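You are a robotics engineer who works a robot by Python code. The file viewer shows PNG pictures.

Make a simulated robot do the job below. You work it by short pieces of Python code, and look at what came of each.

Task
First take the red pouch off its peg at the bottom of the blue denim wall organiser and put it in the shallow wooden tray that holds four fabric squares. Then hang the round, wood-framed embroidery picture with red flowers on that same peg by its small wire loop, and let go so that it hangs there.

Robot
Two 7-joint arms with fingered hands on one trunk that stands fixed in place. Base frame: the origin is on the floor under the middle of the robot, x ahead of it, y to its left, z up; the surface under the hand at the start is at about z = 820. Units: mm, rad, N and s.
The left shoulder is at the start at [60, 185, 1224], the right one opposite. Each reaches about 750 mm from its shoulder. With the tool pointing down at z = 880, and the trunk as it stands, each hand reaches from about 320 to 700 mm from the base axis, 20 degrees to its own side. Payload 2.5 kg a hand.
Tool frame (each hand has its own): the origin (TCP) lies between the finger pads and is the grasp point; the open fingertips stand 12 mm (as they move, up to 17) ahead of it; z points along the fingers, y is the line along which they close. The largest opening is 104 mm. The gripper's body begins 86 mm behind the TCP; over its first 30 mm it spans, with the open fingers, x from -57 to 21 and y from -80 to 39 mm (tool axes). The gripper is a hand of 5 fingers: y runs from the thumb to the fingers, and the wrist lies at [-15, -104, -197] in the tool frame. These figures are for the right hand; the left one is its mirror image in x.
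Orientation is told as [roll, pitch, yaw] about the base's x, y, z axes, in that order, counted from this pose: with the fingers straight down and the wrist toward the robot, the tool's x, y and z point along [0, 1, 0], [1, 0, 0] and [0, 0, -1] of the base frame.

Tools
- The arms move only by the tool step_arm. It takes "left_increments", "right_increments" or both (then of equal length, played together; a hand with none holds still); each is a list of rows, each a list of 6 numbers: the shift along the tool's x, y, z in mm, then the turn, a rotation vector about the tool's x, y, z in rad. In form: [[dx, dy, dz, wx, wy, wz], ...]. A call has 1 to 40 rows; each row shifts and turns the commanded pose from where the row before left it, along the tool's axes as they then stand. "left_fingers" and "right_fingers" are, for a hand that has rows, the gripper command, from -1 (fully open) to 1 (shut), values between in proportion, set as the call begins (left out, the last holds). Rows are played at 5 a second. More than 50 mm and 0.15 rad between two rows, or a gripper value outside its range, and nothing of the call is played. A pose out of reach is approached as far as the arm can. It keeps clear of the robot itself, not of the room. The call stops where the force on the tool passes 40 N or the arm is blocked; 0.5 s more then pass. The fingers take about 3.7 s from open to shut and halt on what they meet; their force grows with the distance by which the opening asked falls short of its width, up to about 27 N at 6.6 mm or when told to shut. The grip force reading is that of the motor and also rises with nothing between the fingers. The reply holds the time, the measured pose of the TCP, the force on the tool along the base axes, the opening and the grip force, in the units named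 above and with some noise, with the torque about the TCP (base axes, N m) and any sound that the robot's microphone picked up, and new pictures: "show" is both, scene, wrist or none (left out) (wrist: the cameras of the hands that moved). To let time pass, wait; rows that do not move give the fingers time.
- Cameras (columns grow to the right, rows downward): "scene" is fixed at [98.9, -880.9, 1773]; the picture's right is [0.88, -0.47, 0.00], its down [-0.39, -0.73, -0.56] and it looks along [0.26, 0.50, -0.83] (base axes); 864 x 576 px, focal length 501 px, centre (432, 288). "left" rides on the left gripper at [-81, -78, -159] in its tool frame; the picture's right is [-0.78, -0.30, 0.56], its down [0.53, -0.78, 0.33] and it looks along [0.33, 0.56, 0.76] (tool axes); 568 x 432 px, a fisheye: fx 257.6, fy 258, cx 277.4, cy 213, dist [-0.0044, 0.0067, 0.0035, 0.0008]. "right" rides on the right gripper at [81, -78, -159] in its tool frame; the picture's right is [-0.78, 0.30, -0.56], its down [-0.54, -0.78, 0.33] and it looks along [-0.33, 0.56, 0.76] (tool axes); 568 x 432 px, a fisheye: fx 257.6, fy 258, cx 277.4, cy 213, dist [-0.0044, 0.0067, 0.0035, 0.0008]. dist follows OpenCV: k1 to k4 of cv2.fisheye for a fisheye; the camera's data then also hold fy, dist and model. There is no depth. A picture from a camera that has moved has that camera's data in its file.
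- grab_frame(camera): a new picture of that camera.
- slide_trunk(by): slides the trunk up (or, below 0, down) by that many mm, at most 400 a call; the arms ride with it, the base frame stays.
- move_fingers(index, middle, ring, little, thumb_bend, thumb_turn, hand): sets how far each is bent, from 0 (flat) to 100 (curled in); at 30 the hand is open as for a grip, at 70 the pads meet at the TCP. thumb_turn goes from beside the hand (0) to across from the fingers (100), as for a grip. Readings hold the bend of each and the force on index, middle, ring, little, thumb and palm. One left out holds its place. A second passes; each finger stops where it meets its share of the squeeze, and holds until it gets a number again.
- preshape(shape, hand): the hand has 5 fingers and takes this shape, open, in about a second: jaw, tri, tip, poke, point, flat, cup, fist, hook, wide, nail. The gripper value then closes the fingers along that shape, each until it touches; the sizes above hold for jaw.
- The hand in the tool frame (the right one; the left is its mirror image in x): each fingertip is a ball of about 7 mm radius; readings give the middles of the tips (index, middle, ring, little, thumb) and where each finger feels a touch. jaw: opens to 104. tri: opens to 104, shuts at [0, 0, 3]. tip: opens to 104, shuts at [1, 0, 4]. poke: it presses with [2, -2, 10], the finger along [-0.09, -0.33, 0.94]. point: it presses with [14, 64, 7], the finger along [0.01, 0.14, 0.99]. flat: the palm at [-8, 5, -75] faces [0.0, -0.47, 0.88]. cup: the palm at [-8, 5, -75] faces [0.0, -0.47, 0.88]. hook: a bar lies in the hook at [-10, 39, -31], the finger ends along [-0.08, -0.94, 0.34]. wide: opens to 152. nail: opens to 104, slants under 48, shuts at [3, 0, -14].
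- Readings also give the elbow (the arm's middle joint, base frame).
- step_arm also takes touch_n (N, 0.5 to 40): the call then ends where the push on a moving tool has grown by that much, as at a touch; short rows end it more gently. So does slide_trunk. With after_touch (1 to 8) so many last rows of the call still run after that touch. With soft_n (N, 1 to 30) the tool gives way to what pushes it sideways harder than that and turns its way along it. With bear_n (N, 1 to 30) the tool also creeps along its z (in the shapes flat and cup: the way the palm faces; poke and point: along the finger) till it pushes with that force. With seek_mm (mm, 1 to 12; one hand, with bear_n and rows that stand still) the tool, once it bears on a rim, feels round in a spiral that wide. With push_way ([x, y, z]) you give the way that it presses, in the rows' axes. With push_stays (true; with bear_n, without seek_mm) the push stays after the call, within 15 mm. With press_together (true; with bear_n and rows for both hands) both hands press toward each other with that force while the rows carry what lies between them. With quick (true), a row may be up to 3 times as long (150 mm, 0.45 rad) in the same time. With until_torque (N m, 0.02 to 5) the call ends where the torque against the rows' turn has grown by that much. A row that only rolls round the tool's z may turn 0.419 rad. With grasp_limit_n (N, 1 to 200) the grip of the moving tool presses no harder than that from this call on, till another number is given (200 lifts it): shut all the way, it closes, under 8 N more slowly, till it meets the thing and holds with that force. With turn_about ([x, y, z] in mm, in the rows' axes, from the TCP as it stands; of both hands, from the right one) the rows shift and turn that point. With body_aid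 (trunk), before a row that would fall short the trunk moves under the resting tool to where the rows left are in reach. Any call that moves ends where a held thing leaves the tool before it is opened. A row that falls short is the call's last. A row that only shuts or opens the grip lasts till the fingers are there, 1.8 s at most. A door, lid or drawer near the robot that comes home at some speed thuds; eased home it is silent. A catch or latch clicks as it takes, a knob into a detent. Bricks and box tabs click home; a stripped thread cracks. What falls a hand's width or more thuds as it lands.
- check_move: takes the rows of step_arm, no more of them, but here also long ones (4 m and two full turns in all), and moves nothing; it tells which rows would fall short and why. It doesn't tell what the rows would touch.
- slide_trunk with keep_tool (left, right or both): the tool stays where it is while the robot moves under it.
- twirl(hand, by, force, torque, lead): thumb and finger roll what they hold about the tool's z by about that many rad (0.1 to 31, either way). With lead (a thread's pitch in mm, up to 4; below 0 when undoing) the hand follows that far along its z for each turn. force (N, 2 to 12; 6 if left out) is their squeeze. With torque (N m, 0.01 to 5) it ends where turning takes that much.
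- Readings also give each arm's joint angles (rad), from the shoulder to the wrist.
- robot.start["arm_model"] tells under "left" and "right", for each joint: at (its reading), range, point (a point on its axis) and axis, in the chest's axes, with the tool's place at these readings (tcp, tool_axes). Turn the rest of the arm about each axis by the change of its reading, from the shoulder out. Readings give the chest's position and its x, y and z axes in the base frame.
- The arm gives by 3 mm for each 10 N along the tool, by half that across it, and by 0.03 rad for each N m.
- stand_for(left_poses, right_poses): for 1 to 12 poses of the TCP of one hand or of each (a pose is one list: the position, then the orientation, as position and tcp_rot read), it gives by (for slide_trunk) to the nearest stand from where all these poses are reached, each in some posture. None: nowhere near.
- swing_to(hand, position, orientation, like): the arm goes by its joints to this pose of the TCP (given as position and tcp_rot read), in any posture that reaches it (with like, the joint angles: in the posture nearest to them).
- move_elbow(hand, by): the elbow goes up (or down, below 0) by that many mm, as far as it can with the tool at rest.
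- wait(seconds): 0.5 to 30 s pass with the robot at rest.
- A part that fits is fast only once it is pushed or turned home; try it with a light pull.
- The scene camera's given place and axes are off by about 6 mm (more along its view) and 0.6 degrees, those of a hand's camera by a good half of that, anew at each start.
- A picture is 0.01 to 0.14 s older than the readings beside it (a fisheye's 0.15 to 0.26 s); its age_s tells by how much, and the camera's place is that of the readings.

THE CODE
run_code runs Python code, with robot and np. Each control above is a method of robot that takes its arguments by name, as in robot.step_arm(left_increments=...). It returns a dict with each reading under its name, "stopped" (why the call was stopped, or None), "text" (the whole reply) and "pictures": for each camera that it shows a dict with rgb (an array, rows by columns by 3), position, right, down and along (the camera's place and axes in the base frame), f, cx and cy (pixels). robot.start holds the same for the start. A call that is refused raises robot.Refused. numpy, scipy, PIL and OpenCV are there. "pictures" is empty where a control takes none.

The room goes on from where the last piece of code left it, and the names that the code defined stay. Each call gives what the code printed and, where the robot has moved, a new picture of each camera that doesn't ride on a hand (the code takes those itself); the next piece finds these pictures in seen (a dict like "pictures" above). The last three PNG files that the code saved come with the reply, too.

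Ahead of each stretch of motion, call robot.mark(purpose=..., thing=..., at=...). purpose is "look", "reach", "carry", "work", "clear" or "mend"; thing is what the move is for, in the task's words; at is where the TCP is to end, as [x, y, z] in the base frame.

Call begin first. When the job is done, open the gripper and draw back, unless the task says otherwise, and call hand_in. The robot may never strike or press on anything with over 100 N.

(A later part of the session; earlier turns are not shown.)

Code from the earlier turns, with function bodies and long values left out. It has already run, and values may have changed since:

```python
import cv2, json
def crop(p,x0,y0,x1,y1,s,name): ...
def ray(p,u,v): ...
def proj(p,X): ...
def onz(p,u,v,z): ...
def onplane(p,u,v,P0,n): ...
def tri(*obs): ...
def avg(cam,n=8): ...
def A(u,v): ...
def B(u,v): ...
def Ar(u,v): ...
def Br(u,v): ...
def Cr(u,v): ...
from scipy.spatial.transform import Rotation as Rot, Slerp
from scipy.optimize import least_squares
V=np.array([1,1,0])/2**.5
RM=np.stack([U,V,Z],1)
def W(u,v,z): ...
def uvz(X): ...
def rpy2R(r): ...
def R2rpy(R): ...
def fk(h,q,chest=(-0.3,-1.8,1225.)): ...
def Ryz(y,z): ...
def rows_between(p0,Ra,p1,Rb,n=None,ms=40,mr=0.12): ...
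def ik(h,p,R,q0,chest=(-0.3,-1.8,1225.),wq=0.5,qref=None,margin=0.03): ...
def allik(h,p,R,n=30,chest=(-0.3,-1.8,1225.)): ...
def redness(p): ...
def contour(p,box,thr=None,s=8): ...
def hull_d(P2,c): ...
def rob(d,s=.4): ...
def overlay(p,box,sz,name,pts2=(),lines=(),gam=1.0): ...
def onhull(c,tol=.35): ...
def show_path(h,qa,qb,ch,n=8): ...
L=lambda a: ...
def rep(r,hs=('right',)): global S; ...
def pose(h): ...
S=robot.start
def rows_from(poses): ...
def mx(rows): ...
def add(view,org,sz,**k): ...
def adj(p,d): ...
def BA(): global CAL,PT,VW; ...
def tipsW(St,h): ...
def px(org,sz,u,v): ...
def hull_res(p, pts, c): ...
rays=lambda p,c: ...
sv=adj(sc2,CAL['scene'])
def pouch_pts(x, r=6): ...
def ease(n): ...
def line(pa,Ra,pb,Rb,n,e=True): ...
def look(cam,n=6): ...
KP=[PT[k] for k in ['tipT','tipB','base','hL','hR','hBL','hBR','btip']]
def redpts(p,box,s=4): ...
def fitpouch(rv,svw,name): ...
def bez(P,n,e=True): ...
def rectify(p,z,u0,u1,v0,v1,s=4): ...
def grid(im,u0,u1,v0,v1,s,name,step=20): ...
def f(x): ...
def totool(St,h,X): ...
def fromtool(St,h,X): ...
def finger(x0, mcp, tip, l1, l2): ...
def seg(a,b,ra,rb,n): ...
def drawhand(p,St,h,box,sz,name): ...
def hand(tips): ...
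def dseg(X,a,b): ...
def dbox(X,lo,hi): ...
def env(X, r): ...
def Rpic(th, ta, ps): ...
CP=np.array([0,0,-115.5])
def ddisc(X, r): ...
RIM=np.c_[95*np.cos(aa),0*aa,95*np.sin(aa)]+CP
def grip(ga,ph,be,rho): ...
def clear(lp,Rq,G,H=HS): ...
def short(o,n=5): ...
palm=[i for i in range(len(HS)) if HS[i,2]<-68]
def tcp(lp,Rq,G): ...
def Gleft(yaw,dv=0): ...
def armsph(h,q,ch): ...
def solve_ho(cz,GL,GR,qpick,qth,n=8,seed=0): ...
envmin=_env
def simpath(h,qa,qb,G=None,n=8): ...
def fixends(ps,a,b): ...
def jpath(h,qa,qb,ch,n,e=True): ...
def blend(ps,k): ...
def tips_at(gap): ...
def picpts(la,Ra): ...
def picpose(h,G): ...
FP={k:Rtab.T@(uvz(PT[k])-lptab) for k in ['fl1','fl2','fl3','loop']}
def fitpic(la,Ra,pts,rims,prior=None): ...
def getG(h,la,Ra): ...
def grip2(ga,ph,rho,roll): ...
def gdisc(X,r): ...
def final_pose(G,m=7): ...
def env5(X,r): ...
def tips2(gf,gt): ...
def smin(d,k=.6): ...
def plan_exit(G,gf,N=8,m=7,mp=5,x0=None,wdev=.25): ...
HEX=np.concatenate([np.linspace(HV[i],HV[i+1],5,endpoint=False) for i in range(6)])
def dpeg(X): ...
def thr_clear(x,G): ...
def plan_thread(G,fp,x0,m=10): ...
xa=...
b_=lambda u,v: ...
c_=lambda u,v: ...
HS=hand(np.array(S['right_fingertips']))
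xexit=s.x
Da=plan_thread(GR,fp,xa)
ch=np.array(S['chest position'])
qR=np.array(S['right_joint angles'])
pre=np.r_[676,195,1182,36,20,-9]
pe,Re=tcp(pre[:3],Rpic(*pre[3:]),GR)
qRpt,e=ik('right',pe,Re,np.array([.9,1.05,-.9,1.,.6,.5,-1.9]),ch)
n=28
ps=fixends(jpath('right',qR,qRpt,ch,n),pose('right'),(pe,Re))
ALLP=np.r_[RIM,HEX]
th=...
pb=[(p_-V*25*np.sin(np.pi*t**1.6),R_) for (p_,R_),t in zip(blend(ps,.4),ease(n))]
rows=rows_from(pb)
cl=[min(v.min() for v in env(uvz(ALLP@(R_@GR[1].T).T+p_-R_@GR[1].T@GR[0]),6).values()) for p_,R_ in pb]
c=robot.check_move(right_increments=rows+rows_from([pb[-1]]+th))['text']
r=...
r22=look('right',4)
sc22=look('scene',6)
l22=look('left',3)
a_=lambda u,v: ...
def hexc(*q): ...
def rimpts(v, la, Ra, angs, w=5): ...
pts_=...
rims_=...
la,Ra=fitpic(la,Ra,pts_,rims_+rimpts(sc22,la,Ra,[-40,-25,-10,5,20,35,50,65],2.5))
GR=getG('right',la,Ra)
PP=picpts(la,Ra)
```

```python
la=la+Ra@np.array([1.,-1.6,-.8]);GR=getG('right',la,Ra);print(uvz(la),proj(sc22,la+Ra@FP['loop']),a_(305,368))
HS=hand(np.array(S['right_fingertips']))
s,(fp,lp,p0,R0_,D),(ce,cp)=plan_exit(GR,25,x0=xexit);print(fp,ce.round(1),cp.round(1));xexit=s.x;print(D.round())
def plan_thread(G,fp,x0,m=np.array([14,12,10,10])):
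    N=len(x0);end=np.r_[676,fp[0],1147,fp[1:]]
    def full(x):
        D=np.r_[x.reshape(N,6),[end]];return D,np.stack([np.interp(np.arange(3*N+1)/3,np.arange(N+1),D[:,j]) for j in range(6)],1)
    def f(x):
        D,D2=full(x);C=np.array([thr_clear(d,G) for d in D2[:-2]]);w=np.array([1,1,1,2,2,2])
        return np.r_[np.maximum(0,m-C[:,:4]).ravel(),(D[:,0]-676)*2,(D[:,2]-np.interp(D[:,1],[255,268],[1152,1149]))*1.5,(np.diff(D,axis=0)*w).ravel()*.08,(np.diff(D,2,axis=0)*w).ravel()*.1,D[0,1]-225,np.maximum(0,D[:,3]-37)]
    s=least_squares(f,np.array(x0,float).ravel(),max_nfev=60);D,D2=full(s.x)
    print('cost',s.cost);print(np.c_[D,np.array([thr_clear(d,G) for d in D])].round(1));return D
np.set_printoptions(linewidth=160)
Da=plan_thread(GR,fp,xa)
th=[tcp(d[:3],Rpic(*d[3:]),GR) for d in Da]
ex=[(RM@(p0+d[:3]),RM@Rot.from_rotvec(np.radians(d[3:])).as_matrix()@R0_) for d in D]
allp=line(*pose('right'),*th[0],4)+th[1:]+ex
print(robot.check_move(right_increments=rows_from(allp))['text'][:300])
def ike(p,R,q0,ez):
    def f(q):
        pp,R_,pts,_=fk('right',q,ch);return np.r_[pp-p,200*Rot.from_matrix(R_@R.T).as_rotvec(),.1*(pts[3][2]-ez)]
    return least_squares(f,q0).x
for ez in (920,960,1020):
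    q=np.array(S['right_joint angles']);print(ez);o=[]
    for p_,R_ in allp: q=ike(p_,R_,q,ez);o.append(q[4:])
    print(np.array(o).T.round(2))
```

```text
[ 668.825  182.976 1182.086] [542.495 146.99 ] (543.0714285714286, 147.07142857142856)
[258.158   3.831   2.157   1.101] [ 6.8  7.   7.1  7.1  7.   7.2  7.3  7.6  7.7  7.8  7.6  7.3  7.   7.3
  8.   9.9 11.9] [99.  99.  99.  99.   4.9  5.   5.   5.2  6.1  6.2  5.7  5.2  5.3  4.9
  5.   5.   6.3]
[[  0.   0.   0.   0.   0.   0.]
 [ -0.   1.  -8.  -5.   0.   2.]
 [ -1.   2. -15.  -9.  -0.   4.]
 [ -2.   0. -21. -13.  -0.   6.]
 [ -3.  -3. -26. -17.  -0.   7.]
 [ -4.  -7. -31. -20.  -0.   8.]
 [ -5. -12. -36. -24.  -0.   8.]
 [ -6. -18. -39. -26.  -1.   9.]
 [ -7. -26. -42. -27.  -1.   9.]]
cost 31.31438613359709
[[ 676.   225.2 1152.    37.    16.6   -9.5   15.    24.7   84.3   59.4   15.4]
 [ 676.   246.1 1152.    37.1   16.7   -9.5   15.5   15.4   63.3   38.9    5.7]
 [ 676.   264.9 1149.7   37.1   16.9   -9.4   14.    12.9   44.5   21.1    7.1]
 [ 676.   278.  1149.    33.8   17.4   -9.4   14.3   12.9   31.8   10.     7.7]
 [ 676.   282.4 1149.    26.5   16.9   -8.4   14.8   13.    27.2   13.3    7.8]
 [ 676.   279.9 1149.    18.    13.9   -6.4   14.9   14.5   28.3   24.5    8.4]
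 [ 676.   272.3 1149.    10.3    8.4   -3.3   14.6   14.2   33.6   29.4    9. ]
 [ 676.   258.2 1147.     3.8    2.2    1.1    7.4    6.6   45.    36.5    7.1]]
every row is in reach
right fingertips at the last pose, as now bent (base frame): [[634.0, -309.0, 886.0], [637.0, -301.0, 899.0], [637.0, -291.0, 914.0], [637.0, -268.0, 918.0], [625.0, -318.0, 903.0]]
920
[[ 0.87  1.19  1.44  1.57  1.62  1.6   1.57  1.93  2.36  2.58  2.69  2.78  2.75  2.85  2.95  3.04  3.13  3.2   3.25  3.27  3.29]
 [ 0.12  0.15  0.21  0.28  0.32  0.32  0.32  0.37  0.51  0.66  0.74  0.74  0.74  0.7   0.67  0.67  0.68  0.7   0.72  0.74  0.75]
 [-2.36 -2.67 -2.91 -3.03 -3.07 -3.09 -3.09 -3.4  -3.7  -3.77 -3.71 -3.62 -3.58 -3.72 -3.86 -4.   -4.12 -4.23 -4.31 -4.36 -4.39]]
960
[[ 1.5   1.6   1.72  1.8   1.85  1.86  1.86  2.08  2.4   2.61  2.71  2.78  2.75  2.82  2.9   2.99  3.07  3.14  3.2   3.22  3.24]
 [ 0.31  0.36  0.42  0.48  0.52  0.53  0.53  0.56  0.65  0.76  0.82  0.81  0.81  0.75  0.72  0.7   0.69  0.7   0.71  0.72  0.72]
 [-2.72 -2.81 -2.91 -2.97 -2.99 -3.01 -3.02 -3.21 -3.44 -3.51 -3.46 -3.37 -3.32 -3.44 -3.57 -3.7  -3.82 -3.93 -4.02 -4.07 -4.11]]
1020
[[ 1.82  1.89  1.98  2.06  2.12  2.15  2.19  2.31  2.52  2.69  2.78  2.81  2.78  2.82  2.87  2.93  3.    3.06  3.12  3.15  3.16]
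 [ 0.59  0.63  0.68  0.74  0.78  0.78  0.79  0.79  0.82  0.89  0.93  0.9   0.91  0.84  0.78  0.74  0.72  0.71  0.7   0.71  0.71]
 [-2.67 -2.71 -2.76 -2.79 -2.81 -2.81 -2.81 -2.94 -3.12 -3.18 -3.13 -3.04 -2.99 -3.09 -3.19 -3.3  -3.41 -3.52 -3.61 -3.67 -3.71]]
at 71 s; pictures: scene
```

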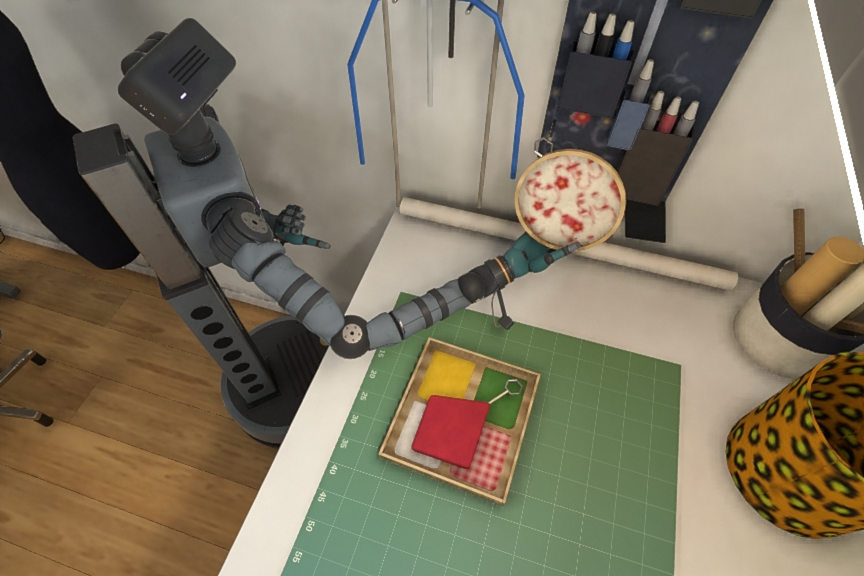

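```python
ch=np.array(S['chest position']);q=np.array(S['right_joint angles']);p,R=pose('right')
for ez in (940,925,915,908,902,896):
    q=ike(p,R,q,ez);print(ez,q.round(2),short(envmin(armsph('right',q,ch)[2],ch),2))
    if ez==908: qlow=q.copy()
tgt=np.r_[676,212,1165,36,17,-10];pt_,Rt_=tcp(tgt[:3],Rpic(*tgt[3:]),GR)
for ez in (925,940,960):
    qf=ike(pt_,Rt_,np.array([.75,1.,-.7,1.2,-1.4,-.4,.2]),ez);print(ez,qf)
    for t in np.linspace(0,1,7):
        p_,R_,Sp=armsph('right',qlow+(qf-qlow)*t,ch);Rb=R_@GR[1].T;lb=p_-Rb@GR[0]
        print('  ',uvz(p_).round(),uvz(lb).round(),short(envmin(Sp,ch),2),short(envmin(np.c_[ALLP@Rb.T+lb,np.full(len(ALLP),6.)],ch),1))
```

```text
940 [ 0.63  0.95 -0.49  1.27  1.36  0.22 -2.7 ] {'table': 48.1, 'tray': 54.2}
925 [ 0.59  0.88 -0.34  1.27  1.11  0.15 -2.55] {'table': 48.1, 'tray': 51.8}
915 [ 0.56  0.83 -0.25  1.27  0.76  0.1  -2.27] {'table': 47.0, 'tray': 48.5}
908 [ 0.55  0.79 -0.18  1.27  0.28  0.08 -1.85] {'table': 40.0, 'tray': 46.4}
902 [ 0.54  0.75 -0.12  1.27 -0.28  0.08 -1.34] {'table': 34.0, 'tray': 44.6}
896 [ 0.54  0.71 -0.06  1.27 -0.76  0.1  -0.92] {'table': 28.0, 'tray': 42.7}
925 [ 0.656  0.849 -0.531  1.285 -1.215 -0.331 -0.183]
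   [ 775.  123. 1022.] [ 669.  183. 1182.] {'table': 40.0, 'tray': 46.4} {'blue': 48.6}
   [ 775.  136. 1003.] [ 679.  204. 1166.] {'table': 42.3, 'tray': 47.5} {'blue': 42.9}
   [777. 142. 988.] [ 690.  217. 1154.] {'table': 37.3, 'tray': 48.2} {'blue': 44.9}
   [779. 143. 981.] [ 698.  222. 1147.] {'table': 33.4, 'tray': 48.9} {'blue': 44.8}
   [779. 142. 980.] [ 700.  222. 1147.] {'table': 30.6, 'tray': 49.6} {'blue': 44.7}
   [776. 141. 987.] [ 693.  218. 1154.] {'table': 28.8, 'tray': 50.2} {'blue': 41.9}
   [769. 145. 999.] [ 676.  212. 1165.] {'table': 28.1, 'tray': 50.8} {'blue': 34.8}
940 [ 0.721  0.909 -0.683  1.285 -1.189 -0.403 -0.106]
   [ 775.  123. 1022.] [ 669.  183. 1182.] {'table': 40.0, 'tray': 46.4} {'blue': 48.6}
   [ 775.  140. 1001.] [ 680.  208. 1165.] {'table': 42.8, 'tray': 48.7} {'blue': 42.4}
   [777. 146. 985.] [ 693.  223. 1151.] {'table': 38.1, 'tray': 50.7} {'blue': 42.7}
   [779. 146. 977.] [ 702.  229. 1143.] {'table': 34.4, 'tray': 52.4} {'blue': 43.6}
   [780. 143. 977.] [ 705.  227. 1144.] {'table': 31.6, 'tray': 54.0} {'blue': 44.6}
   [777. 142. 986.] [ 696.  220. 1153.] {'table': 29.4, 'tray': 55.4} {'blue': 42.0}
   [769. 145. 999.] [ 676.  212. 1165.] {'table': 28.1, 'tray': 56.4} {'blue': 34.8}
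960 [ 0.832  0.974 -0.9    1.285 -1.144 -0.492 -0.018]
   [ 775.  123. 1022.] [ 669.  183. 1182.] {'table': 40.0, 'tray': 46.4} {'blue': 48.6}
   [774. 145. 999.] [ 681.  215. 1163.] {'table': 43.9, 'tray': 50.6} {'blue': 41.0}
   [776. 154. 982.] [ 695.  233. 1148.] {'table': 39.9, 'tray': 54.4} {'blue': 37.9}
   [779. 153. 973.] [ 706.  239. 1140.] {'table': 36.6, 'tray': 57.9} {'pk': 38.0}
   [780. 148. 975.] [ 709.  235. 1141.] {'table': 33.5, 'tray': 60.9} {'blue': 42.5}
   [778. 144. 985.] [ 699.  225. 1152.] {'table': 30.7, 'tray': 63.4} {'blue': 40.7}
   [769. 145. 999.] [ 676.  212. 1165.] {'table': 28.1, 'tray': 64.2} {'blue': 34.8}
at 71 s; pictures: none, as the robot has not moved
```

```python
robot.mark(purpose='carry',thing='embroidery picture',at=L(th[-1][0]))
r=robot.move_elbow(hand='right',by=-58);rep(r)
qlow=np.array(S['right_joint angles'])
tgt=np.r_[676,205,1168,36,17,-10];pt_,Rt_=tcp(tgt[:3],Rpic(*tgt[3:]),GR)
qf=ike(pt_,Rt_,np.array([.75,1.,-.7,1.2,-1.4,-.4,.2]),928);print(qf)
for t in np.linspace(0,1,7):
    p_,R_,Sp=armsph('right',qlow+(qf-qlow)*t,ch);Rb=R_@GR[1].T;lb=p_-Rb@GR[0]
    print('  ',uvz(p_).round(),uvz(lb).round(),short(envmin(Sp,ch),2),short(envmin(np.c_[ALLP@Rb.T+lb,np.full(len(ALLP),6.)],ch),1))
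```

```text
t 72.9 stopped: None chest [2.6, -2.1, 1061.6]
right uvz [ 774.3  123.5 1021.6] y [ 0.176  0.907 -0.384] z [0.768 0.118 0.63 ] F [-0.2  0.1 -0.2] M [-0.01 -0.01  0.01]
  gap 5.3 grip 26.9 bend [69.0, 70.0, 71.0, 64.0, 67.0, 100.0] ff [16.5, 5.9, 2.5, 0.0, 24.7, 0.0]
  tips [[5.4, 8.8, 4.4], [-9.5, 8.1, 2.5], [-26.9, 6.6, -1.3], [-42.3, 18.0, -13.1], [0.0, -11.1, 2.7]]
  q [0.548, 0.792, -0.18, 1.278, 0.337, 0.072, -1.908] elbow [ 389. -141.  908.]
  * right_touch [[5.9, 4.7, 3.7], [-9.9, 3.0, 3.3], [-26.9, 1.0, -0.8], None, [0.3, -6.6, 3.2]]
[ 0.645  0.878 -0.53   1.307 -1.194 -0.334 -0.183]
   [ 773.  125. 1024.] [ 666.  184. 1184.] {'table': 40.0, 'tray': 47.4} {'blue': 45.9}
   [ 773.  137. 1005.] [ 676.  204. 1168.] {'table': 43.3, 'tray': 48.7} {'blue': 40.3}
   [775. 142. 991.] [ 687.  216. 1156.] {'table': 39.9, 'tray': 49.8} {'blue': 44.1}
   [777. 141. 983.] [ 696.  220. 1149.] {'table': 36.2, 'tray': 50.7} {'blue': 45.1}
   [778. 138. 983.] [ 699.  218. 1150.] {'table': 33.6, 'tray': 51.6} {'blue': 46.7}
   [776. 136. 990.] [ 693.  213. 1157.] {'table': 31.8, 'tray': 52.3} {'blue': 45.5}
   [ 769.  138. 1002.] [ 676.  205. 1168.] {'table': 31.1, 'tray': 52.9} {'blue': 39.3}
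at 73 s; pictures: scene
```

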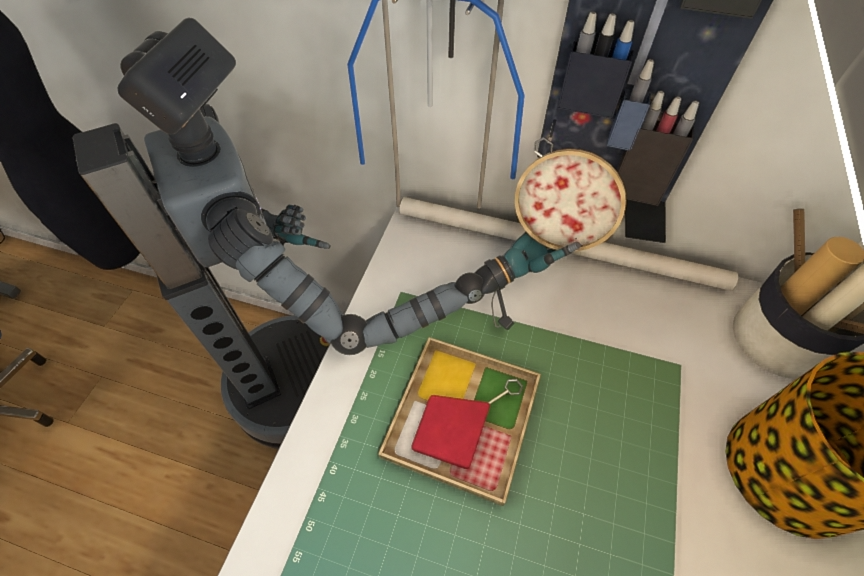

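```python
r=robot.swing_to(hand='right',position=L(pt_),orientation=L(R2rpy(Rt_)),like=L(qf));rep(r)
def views3(G=None):
    global rv,sv,lv
    rv=look('right',4);sv=look('scene',6);lv=look('left',4)
    PP=picpts(*picpose('right',GR)) if G is None else G
    overlay(sv,(490,105,640,255),7,'a.png',proj(sv,KP[:3]),[proj(sv,x) for x in PP],gam=.8)
    overlay(rv,(190,170,430,390),4,'b.png',proj(rv,KP[:3]),[proj(rv,x) for x in PP],gam=.8)
    overlay(lv,(250,310,400,432),7,'c.png',proj(lv,KP[:3]+[PT['btip']]),[proj(lv,x) for x in PP],gam=.8)
views3()
```

```text
Traceback (most recent call last):
  File "code65", line 2, in <module>
    r=robot.swing_to(hand='right',position=L(pt_),orientation=L(R2rpy(Rt_)),like=L(qf));rep(r)
Refused: it found no way there; nothing moved
at 73 s; pictures: scene
```

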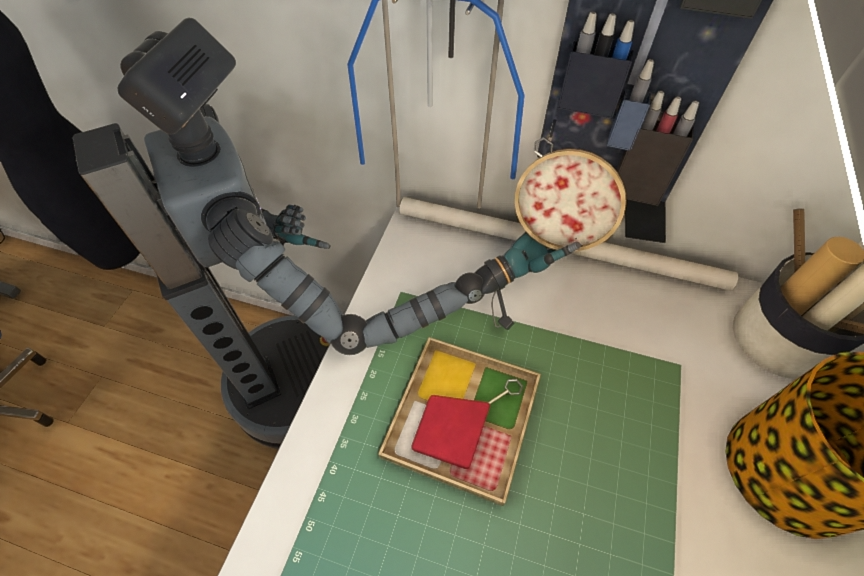

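```python
p,R=pose('right')
def rolltest(p,R,ang,n=8):
    w=np.array([-15,-104,-197.]);ax=np.array([0,.602,.7985]);o=[]
    for t in np.linspace(0,ang,n+1)[1:]:
        R_=R@Rot.from_rotvec(ax*t).as_matrix();o.append((p+R@w-R_@w,R_))
    return o
tgt=np.r_[676,205,1168,35,17,-14];pt_,Rt_=tcp(tgt[:3],Rpic(*tgt[3:]),GR)
qf=ike(pt_,Rt_,qf,935);print(qf)
tt=np.linspace(0,1,9)
Q=[qlow+(qf-qlow)*np.array([t**1.5]*4+[t**1.5,1-(1-t)**1.5,t**1.5]) for t in tt]
ps=fixends([fk('right',q,ch)[:2] for q in Q],(p,R),(pt_,Rt_))
for p_,R_ in ps:
    Rb=R_@GR[1].T;lb=p_-Rb@GR[0];print(uvz(p_).round(),uvz(lb).round(),env5(uvz(HS[:,:3]@R_.T+p_),HS[:,3]).min().round(),dpeg(uvz(ALLP@Rb.T+lb)).min().round())
rows=rows_from(ps);print(mx(rows))
print(robot.check_move(right_increments=rows_from(ps+rolltest(pt_,Rt_,-1.2)))['text'][:250])
print(robot.check_move(right_increments=rows_from(line(p,R,pt_,Rt_,8)+rolltest(pt_,Rt_,-1.2)))['text'][:250])
```

```text
[ 0.663  0.917 -0.627  1.384 -0.968 -0.49  -0.354]
[ 774.  123. 1022.] [ 669.  184. 1182.] 48.0 66.0
[ 781.  124. 1002.] [ 690.  197. 1166.] 44.0 47.0
[785. 125. 984.] [ 708.  208. 1150.] 40.0 35.0
[788. 123. 971.] [ 722.  215. 1137.] 38.0 37.0
[789. 119. 964.] [ 732.  217. 1130.] 36.0 45.0
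[788. 115. 965.] [ 735.  215. 1131.] 35.0 49.0
[784. 114. 973.] [ 728.  210. 1140.] 34.0 45.0
[776. 118. 986.] [ 708.  206. 1154.] 32.0 36.0
[ 761.  132. 1001.] [ 676.  205. 1168.] 31.0 39.0
(8, np.float64(25.1), np.float64(0.112))
every row is in reach
right fingertips at the last pose, as now bent (base frame): [[640.0, -418.0, 1025.0], [643.0, -403.0, 1019.0], [645.0, -387.0, 1012.0], [650.0, -379.0, 990.0], [627.0, -403.0, 1034.0]]
every row is in reach
right fingertips at the last pose, as now bent (base frame): [[640.0, -418.0, 1025.0], [643.0, -403.0, 1019.0], [645.0, -387.0, 1012.0], [650.0, -379.0, 990.0], [627.0, -403.0, 1034.0]]
at 73 s; pictures: scene
```

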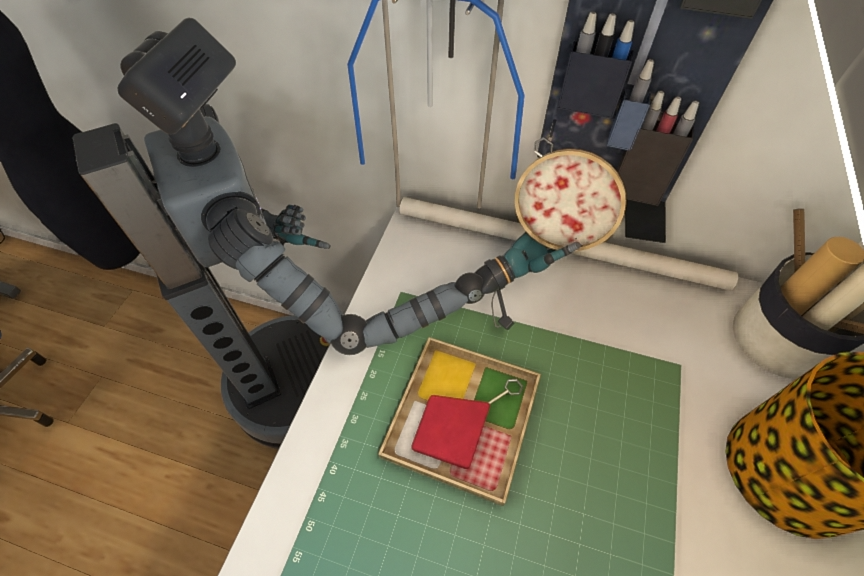

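```python
la,Ra=picpose('right',GR);print(Rot.from_matrix(RM.T@Ra).as_euler('yxz',degrees=True)*[-1,-1,1])
tgt=np.r_[676,203,1178,35,17,-14];pt_,Rt_=tcp(tgt[:3],Rpic(*tgt[3:]),GR)
for ez in (880,895,910): print(ez,ike(pt_,Rt_,qf,ez))
rows=rows_from(line(p,R,pt_,Rt_,4))
r=robot.step_arm(right_increments=rows);rep(r)
```

```text
[38.57  17.699 -5.083]
880 [ 0.511  0.629 -0.097  1.407 -0.625 -0.232 -1.12 ]
895 [ 0.532  0.726 -0.233  1.407 -0.798 -0.301 -0.818]
910 [ 0.567  0.807 -0.362  1.407 -0.87  -0.368 -0.635]
t 74.1 stopped: stopped in row 4 (right hand): the arm was blocked; the commanded pose is now the measured one chest [2.8, -2.1, 1061.5]
right uvz [ 766.6  128.  1016.3] y [ 0.261  0.885 -0.385] z [0.793 0.031 0.608] F [-0.6  0.1 -0.6] M [-0.01 -0.04  0.  ]
  gap 5.5 grip 26.4 bend [69.0, 70.0, 70.0, 64.0, 67.0, 100.0] ff [16.3, 5.6, 2.8, 0.0, 24.4, 0.1]
  tips [[5.4, 8.8, 4.4], [-10.6, 8.9, 2.2], [-27.3, 7.6, -1.6], [-42.3, 18.0, -13.1], [0.0, -11.1, 2.7]]
  q [0.515, 0.585, 0.026, 1.37, 0.208, -0.099, -2.035] elbow [ 372. -107.  878.]
  * right_touch [[6.1, 4.6, 3.9], [-10.2, 3.5, 2.8], [-26.0, 3.2, -1.1], None, [-1.1, -5.8, 1.8]]
  * right joints allow a turn about the tool's z of [1.047, -2.094]
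  * the right forearm leant on something, up to 27 N 
  * stops so far 1
  * stopped in row 4 (right hand) the arm was blocked; the commanded pose is now the measured one
at 74 s; pictures: scene
```

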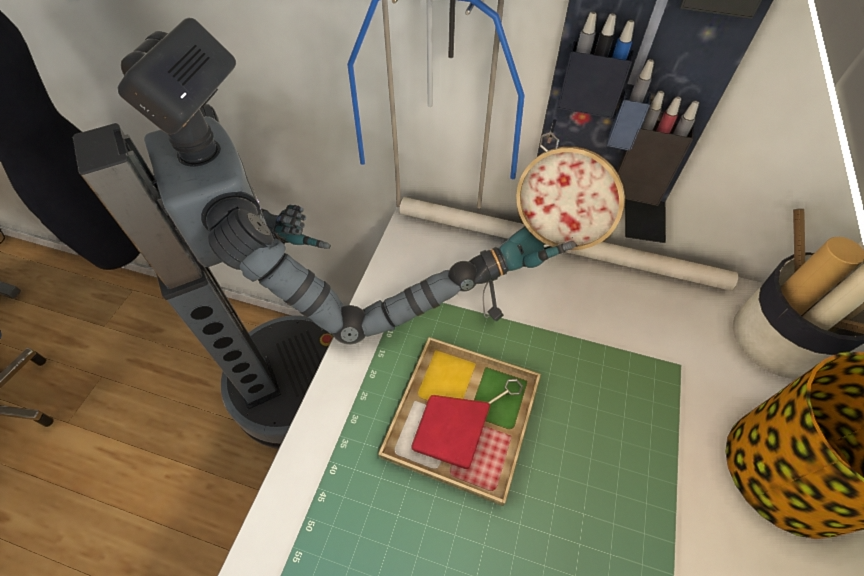

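```python
robot.mark(purpose='mend',thing='embroidery picture',at=L(S['right_position']))
r=robot.move_elbow(hand='right',by=115);rep(r)
def views3(G=None):
    global rv,sv,lv
    rv=look('right',4);sv=look('scene',6);lv=look('left',4)
    PP=picpts(*picpose('right',GR)) if G is None else G
    overlay(sv,(490,105,640,255),7,'a.png',proj(sv,KP[:3]),[proj(sv,x) for x in PP],gam=.8)
    overlay(rv,(190,170,430,390),4,'b.png',proj(rv,KP[:3]),[proj(rv,x) for x in PP],gam=.8)
    overlay(lv,(250,310,400,432),7,'c.png',proj(lv,KP[:3]+[PT['btip']]),[proj(lv,x) for x in PP],gam=.8)
views3()
```

```text
t 76.7 stopped: None chest [2.4, -2.0, 1062.4]
right uvz [ 766.2  126.7 1017.4] y [ 0.264  0.886 -0.381] z [0.792 0.027 0.61 ] F [-0.1  0.8 -1.3] M [-0.02 -0.04  0.02]
  gap 5.4 grip 26.8 bend [70.0, 70.0, 70.0, 64.0, 67.0, 100.0] ff [15.8, 5.3, 1.9, 0.1, 22.9, 0.0]
  tips [[5.4, 8.8, 4.4], [-10.6, 8.9, 2.2], [-27.3, 7.6, -1.6], [-42.3, 18.0, -13.1], [0.0, -11.1, 2.7]]
  q [0.846, 1.059, -0.929, 1.368, -1.058, -0.511, -0.07] elbow [ 415. -167.  976.]
  * right_touch [[6.1, 4.4, 3.5], [-11.8, 3.6, 2.2], [-27.1, 3.1, -1.4], None, [-0.6, -7.6, 2.5]]
  * stops so far 1
at 77 s; pictures: scene, a.png, b.png, c.png
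```

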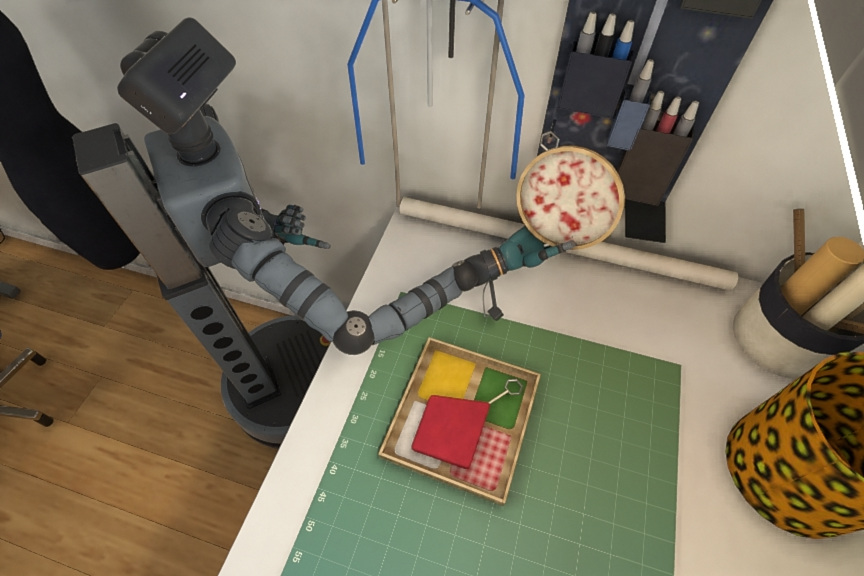

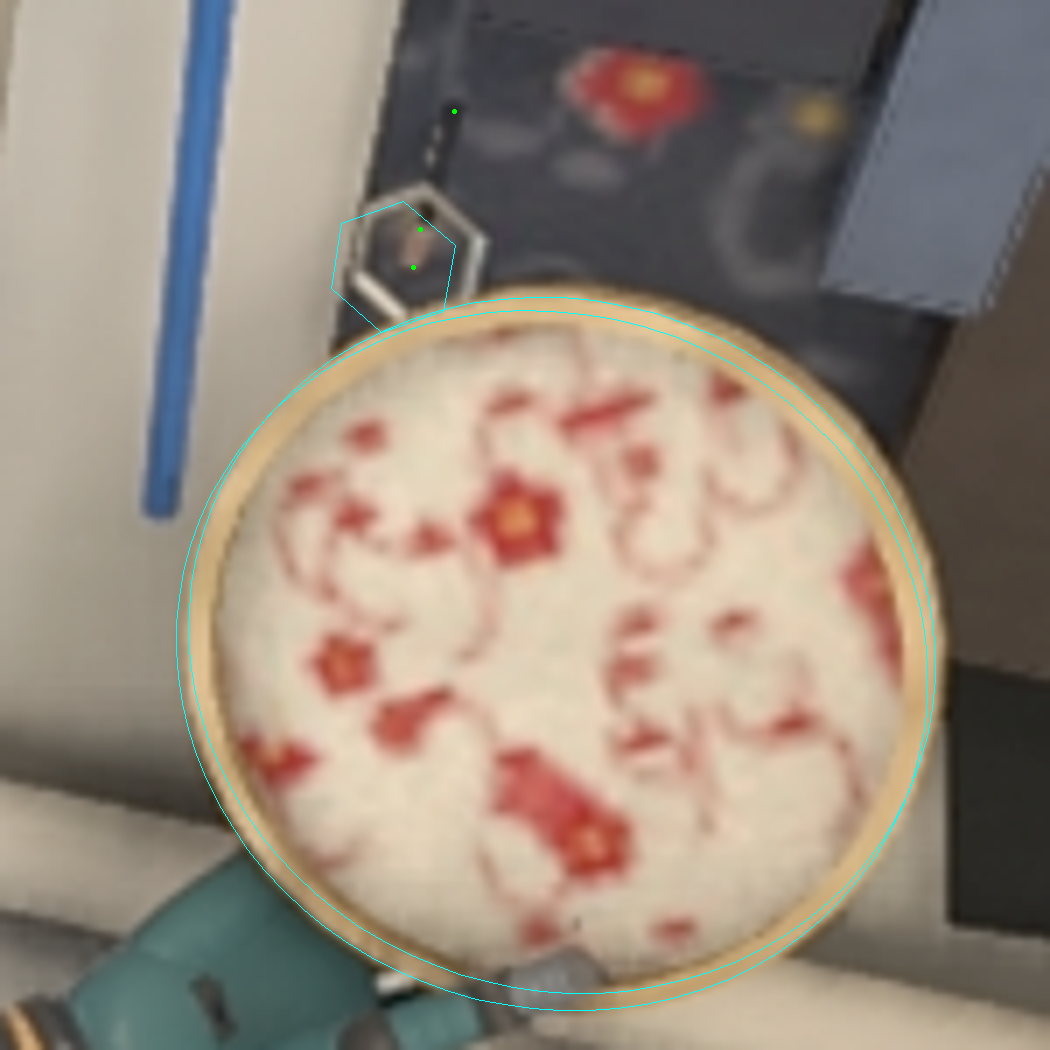

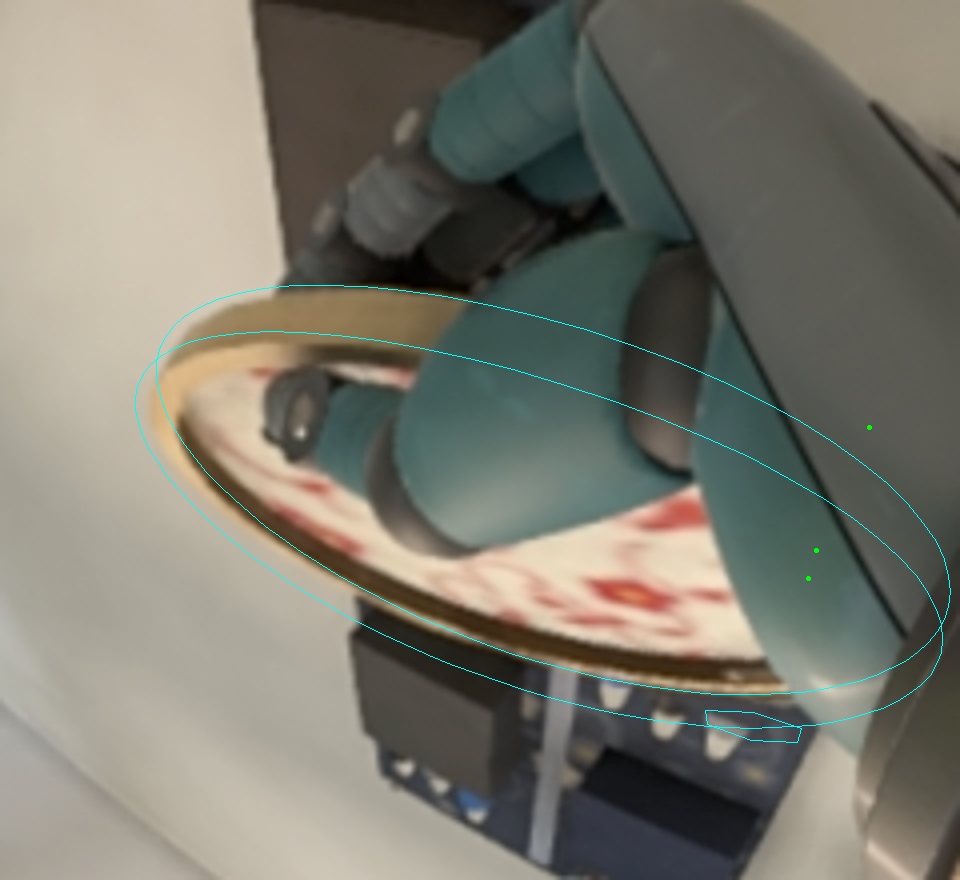

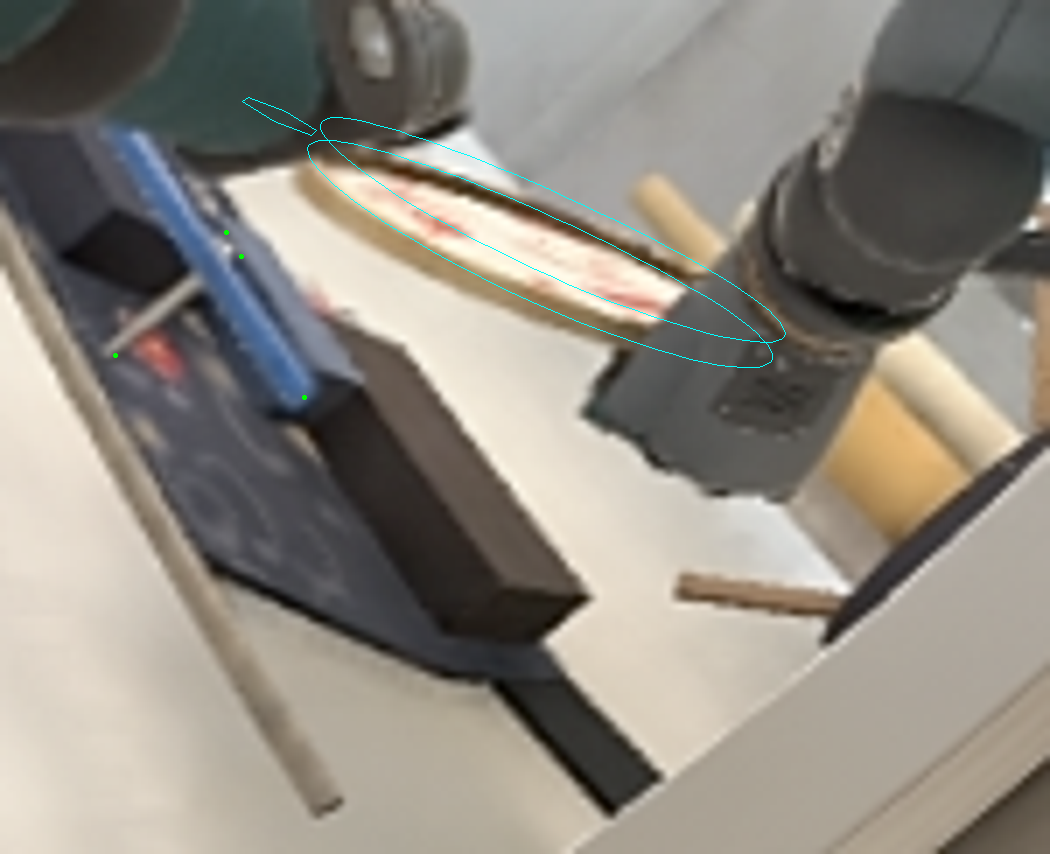

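```python
a_=lambda u,v:px((490,105),7,u,v);d_=lambda u,v:px((250,310),7,u,v)
def scal(v):
    # re-aim a far view on the peg and the blue tip
    return v
lv2=dict(lv);off=np.mean([np.array(d_(111,352))-proj(lv,PT['base']),np.array(d_(300,400))-proj(lv,PT['btip'])],0);print(off)
def shiftv(v,off): w=dict(v);w['cx']=v['cx']+off[0];w['cy']=v['cy']+off[1];return w
lv2=shiftv(lv,off)
pts_=[(sv,'fl1',a_(519,521)),(sv,'fl2',a_(590,843)),(sv,'fl3',a_(343,664))]+[(sv,'loop',a_(416,253))]*3+[(rv,'fl1',c_(632,595))]
rims_=[(rv,5.3,[c_(350,289),c_(450,298),c_(205,322)]),(rv,-5.3,[c_(151,420),c_(250,543),c_(450,643),c_(600,678),c_(750,694)]),(lv2,5.3,[d_(296,180),d_(400,265),d_(550,325)]),(lv2,-5.3,[d_(500,186),d_(620,235)])]
la,Ra=fitpic(*picpose('right',GR),pts_,rims_)
GR=getG('right',la,Ra);print(GR[0],np.degrees(Rot.from_matrix(grip2(14.5,5,85,0)[1].T@GR[1]).as_rotvec()),uvz(la),(np.array([t for t in S['right_touch'] if t])@GR[1].T+GR[0])[:,1])
s,(fp,lp,p0,R0_,D),(ce,cp)=plan_exit(GR,25,x0=xexit);print(fp,ce.min(),cp.min())
Da=plan_thread(GR,fp,xa)
tgt=Da[0].copy();tgt[1]=227
pt_,Rt_=tcp(tgt[:3],Rpic(*tgt[3:]),GR)
rows=rows_from(line(*pose('right'),pt_,Rt_,7));print(mx(rows),robot.check_move(right_increments=rows)['text'][:100])
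print(ike(pt_,Rt_,np.array(S['right_joint angles']),965))
```

```text
[-0.653 -0.068]
fit [ 1.3  5.1 -1.2] [-3.8  1.  -0.3] [-0.8 -0.5 -0.5 -0.5 -0.4 -0.3 -0.3 -0.3 -0.3 -0.3 -0.3 -0.3 -4.1  1.9 -0.  -0.1 -2.2 -2.3  0.3  1.   0.2  0.5 -0.5  0.1 -0.3 -0.1 -0.4]
[ -17.413    0.8   -201.101] [ 0.687  1.598 -3.54 ] [ 676.296  208.459 1178.572] [ 4.771  5.091  5.58  -6.78 ]
[262.627   2.15    4.311   2.4  ] 6.6302806076029945 4.842059551077977
cost 24.725780199518386
[[ 676.   225.2 1152.    37.    18.8  -10.6   15.3   25.6   85.    61.2   14.8]
 [ 676.   250.  1152.    37.2   18.9  -10.8   15.9   14.3   60.3   37.4    4.5]
 [ 676.1  271.2 1149.1   37.3   19.2  -11.1   13.9   12.4   39.3   18.     7.4]
 [ 676.1  282.6 1149.    33.8   19.7  -11.6   14.4   12.9   28.3    9.9    7.3]
 [ 676.   285.8 1149.    25.8   19.3  -10.    15.    12.8   24.7   14.6    7.5]
 [ 676.   283.5 1149.    16.6   16.3   -7.1   15.1   14.1   25.4   26.4    8.2]
 [ 676.   276.5 1149.     8.5   10.6   -3.2   14.9   14.3   30.2   31.9    9. ]
 [ 676.   262.6 1147.     2.2    4.3    2.4    7.6    6.2   40.7   38.6    8.6]]
(7, np.float64(6.9), np.float64(0.01)) every row is in reach
right fingertips at the last pose, as now bent (base frame): [[665.0, -437.0, 
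[ 0.906  0.956 -1.044  1.19  -1.33  -0.533  0.234]
at 77 s; pictures: scene
```

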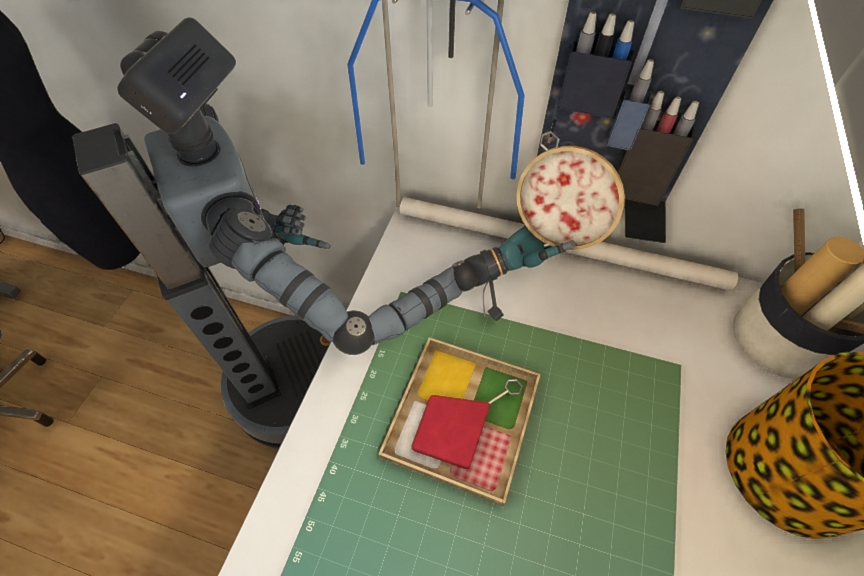

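```python
robot.mark(purpose='carry',thing='embroidery picture',at=L(tcp(Da[-1][:3],Rpic(*Da[-1][3:]),GR)[0]))
r=robot.step_arm(right_increments=rows,touch_n=4);rep(r);views3();print(uvz(picpose('right',GR)[0]))
```

```text
t 78.7 stopped: None chest [2.6, -1.9, 1062.4]
right uvz [770.2 155.3 989.5] y [ 0.223  0.906 -0.36 ] z [0.789 0.049 0.612] F [-0.9  0.5 -0.4] M [-0.   -0.04 -0.03]
  gap 5.4 grip 26.9 bend [70.0, 70.0, 70.0, 64.0, 67.0, 100.0] ff [15.8, 5.4, 2.0, 0.1, 22.9, 0.0]
  tips [[5.4, 8.8, 4.4], [-10.6, 8.9, 2.2], [-27.3, 7.6, -1.6], [-42.3, 18.0, -13.1], [0.0, -11.1, 2.7]]
  q [0.845, 0.939, -0.93, 1.216, -1.321, -0.496, 0.159] elbow [ 419. -139.  957.]
  * right_touch [[6.9, 4.6, 3.3], [-10.9, 4.0, 3.0], [-27.0, 1.8, -1.6], None, [-0.7, -7.4, 3.1]]
  * right joints allow a turn about the tool's z of [0.0, 0.0]
  * stops so far 1
[ 676.591  228.99  1152.451]
at 79 s; pictures: scene, a.png, b.png, c.png
```

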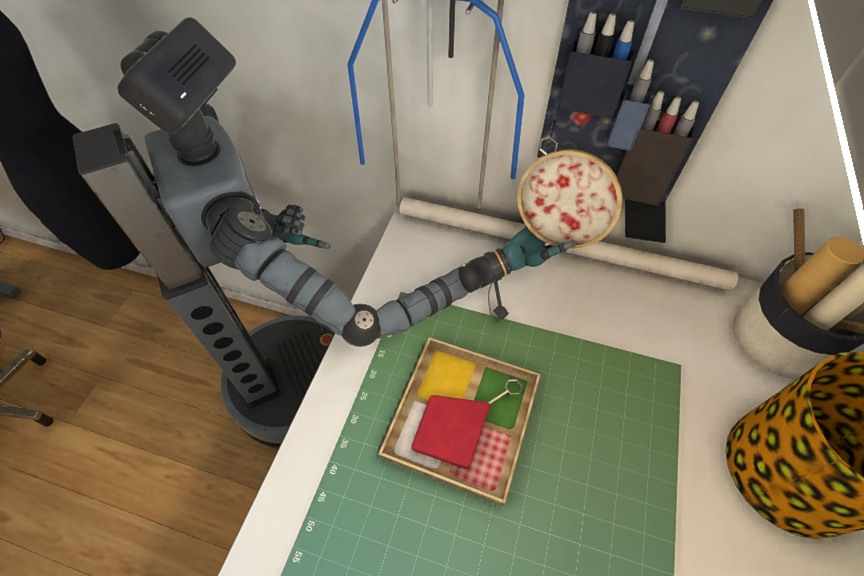

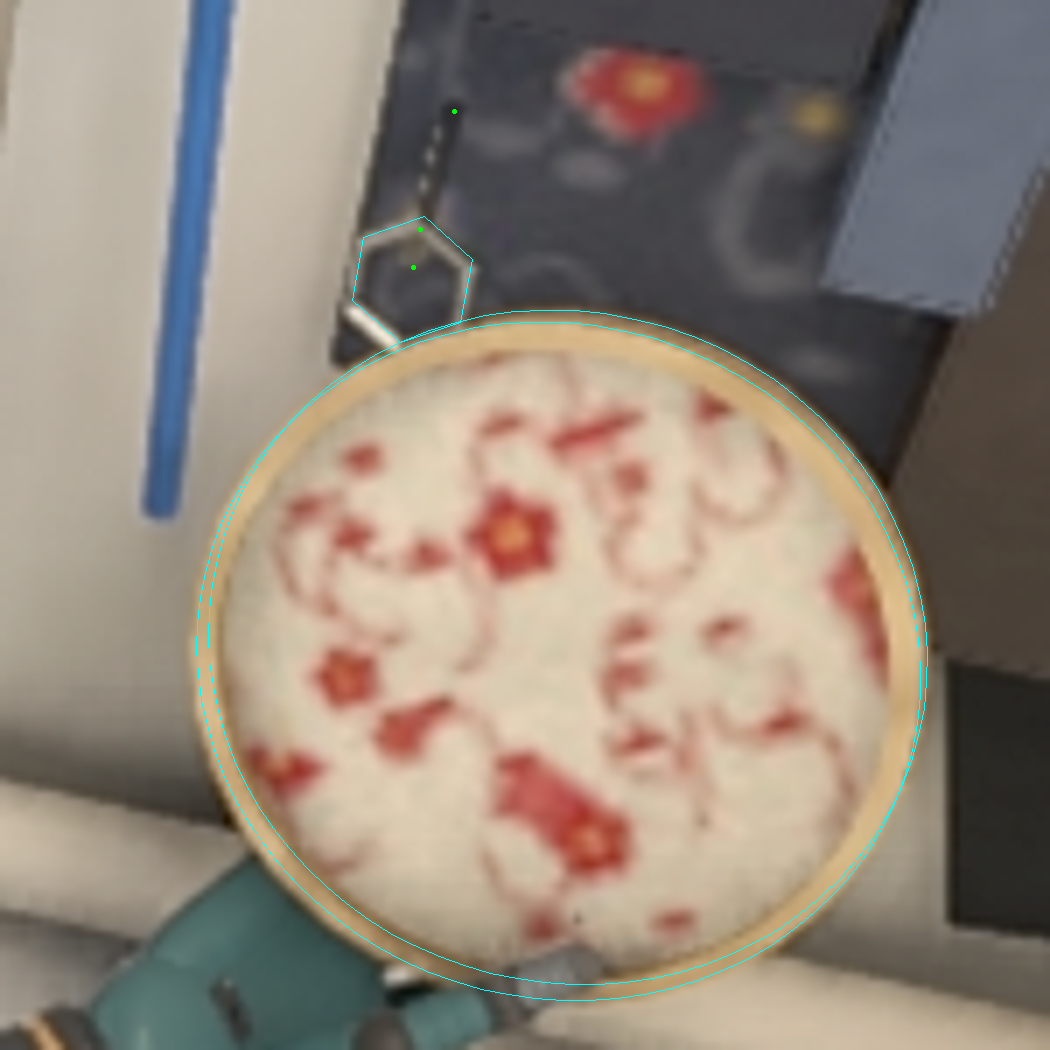

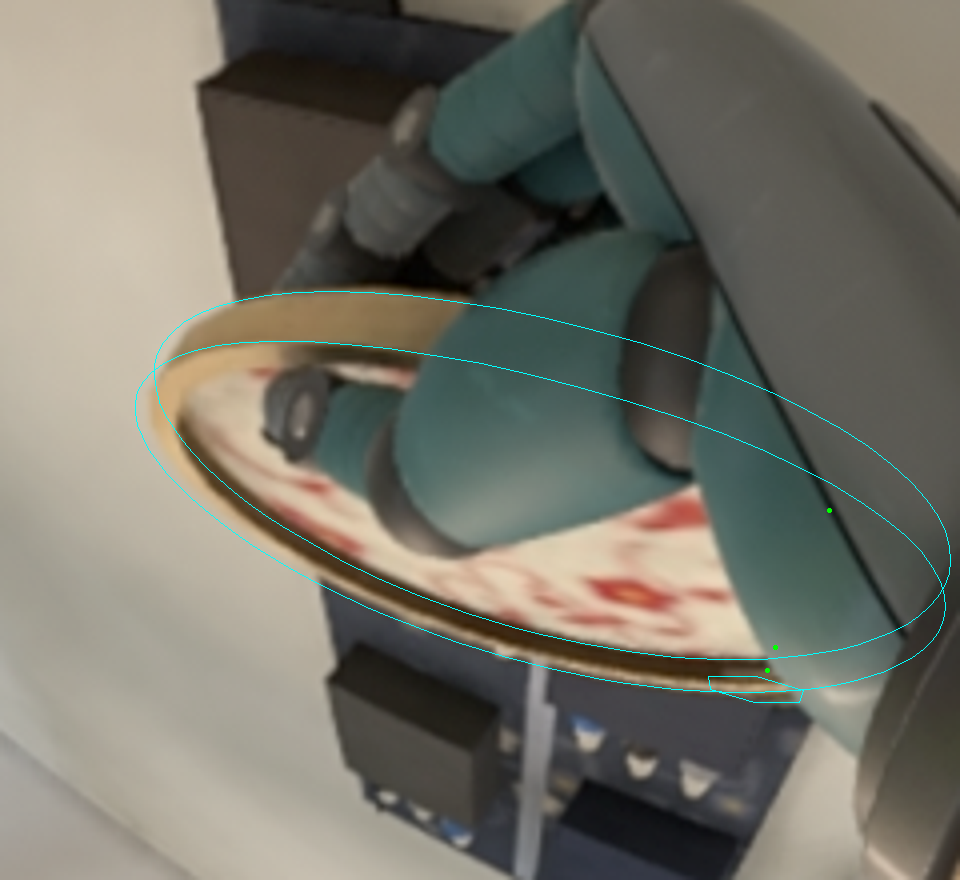

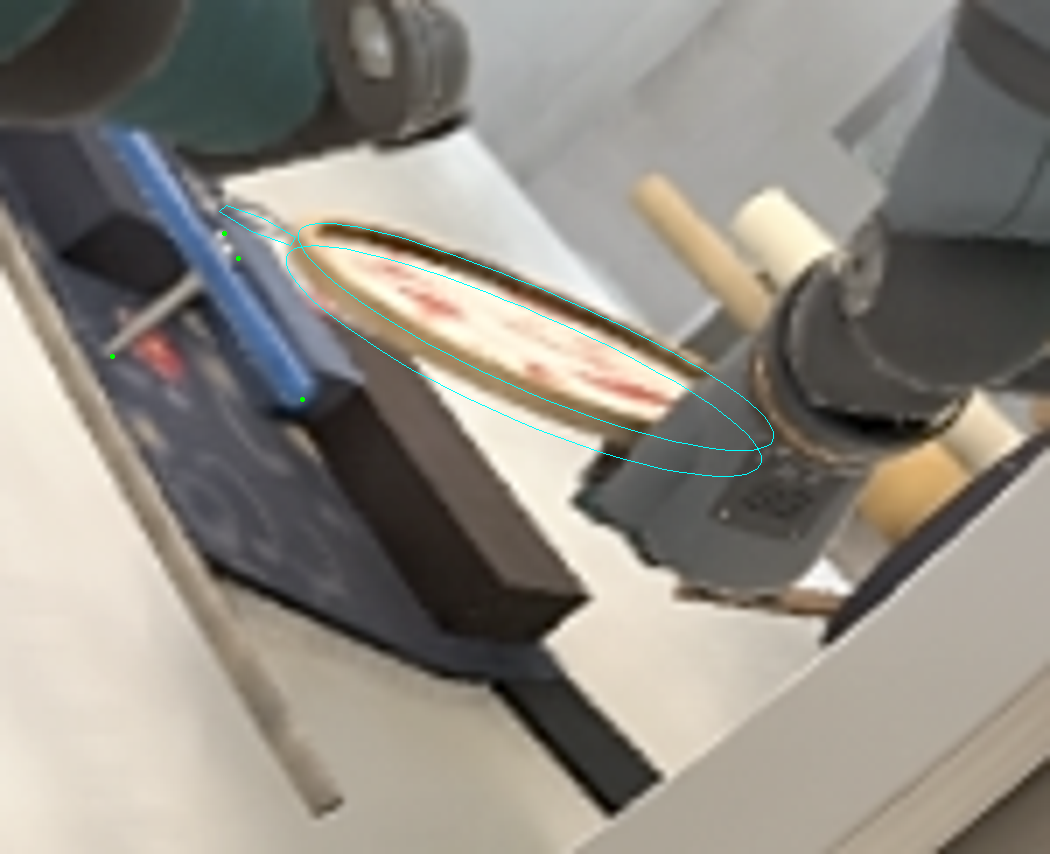

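```python
p,R=pose('right')
r=robot.step_arm(right_increments=rows_from(line(p,R,p+W(-.3,30,.8),R,8)),touch_n=2);rep(r);views3();print(uvz(picpose('right',GR)[0]))
overlay(sv,(520,105,590,175),14,'b.png',gam=.6)
```

```text
t 80.8 stopped: None chest [2.7, -1.8, 1062.4]
right uvz [769.1 185.2 989.5] y [ 0.223  0.906 -0.36 ] z [0.789 0.049 0.612] F [-0.1 -0.2 -0.7] M [-0.04 -0.04  0.02]
  gap 5.4 grip 27.2 bend [70.0, 70.0, 70.0, 64.0, 67.0, 100.0] ff [15.8, 5.2, 1.8, 0.0, 22.5, 0.1]
  tips [[5.4, 8.8, 4.4], [-10.6, 8.9, 2.2], [-27.3, 7.6, -1.6], [-42.3, 18.0, -13.1], [0.0, -11.1, 2.7]]
  q [0.899, 0.834, -0.935, 1.129, -1.325, -0.48, 0.112] elbow [ 419. -110.  950.]
  * right_touch [[6.1, 4.7, 3.8], [-10.9, 3.9, 3.1], [-27.4, 3.1, -1.6], None, [-0.8, -7.6, 3.4]]
  * right joints allow a turn about the tool's z of [0.0, 0.0]
  * stops so far 1
[ 675.53   258.901 1152.451]
at 81 s; pictures: scene, a.png, c.png, b.png
```

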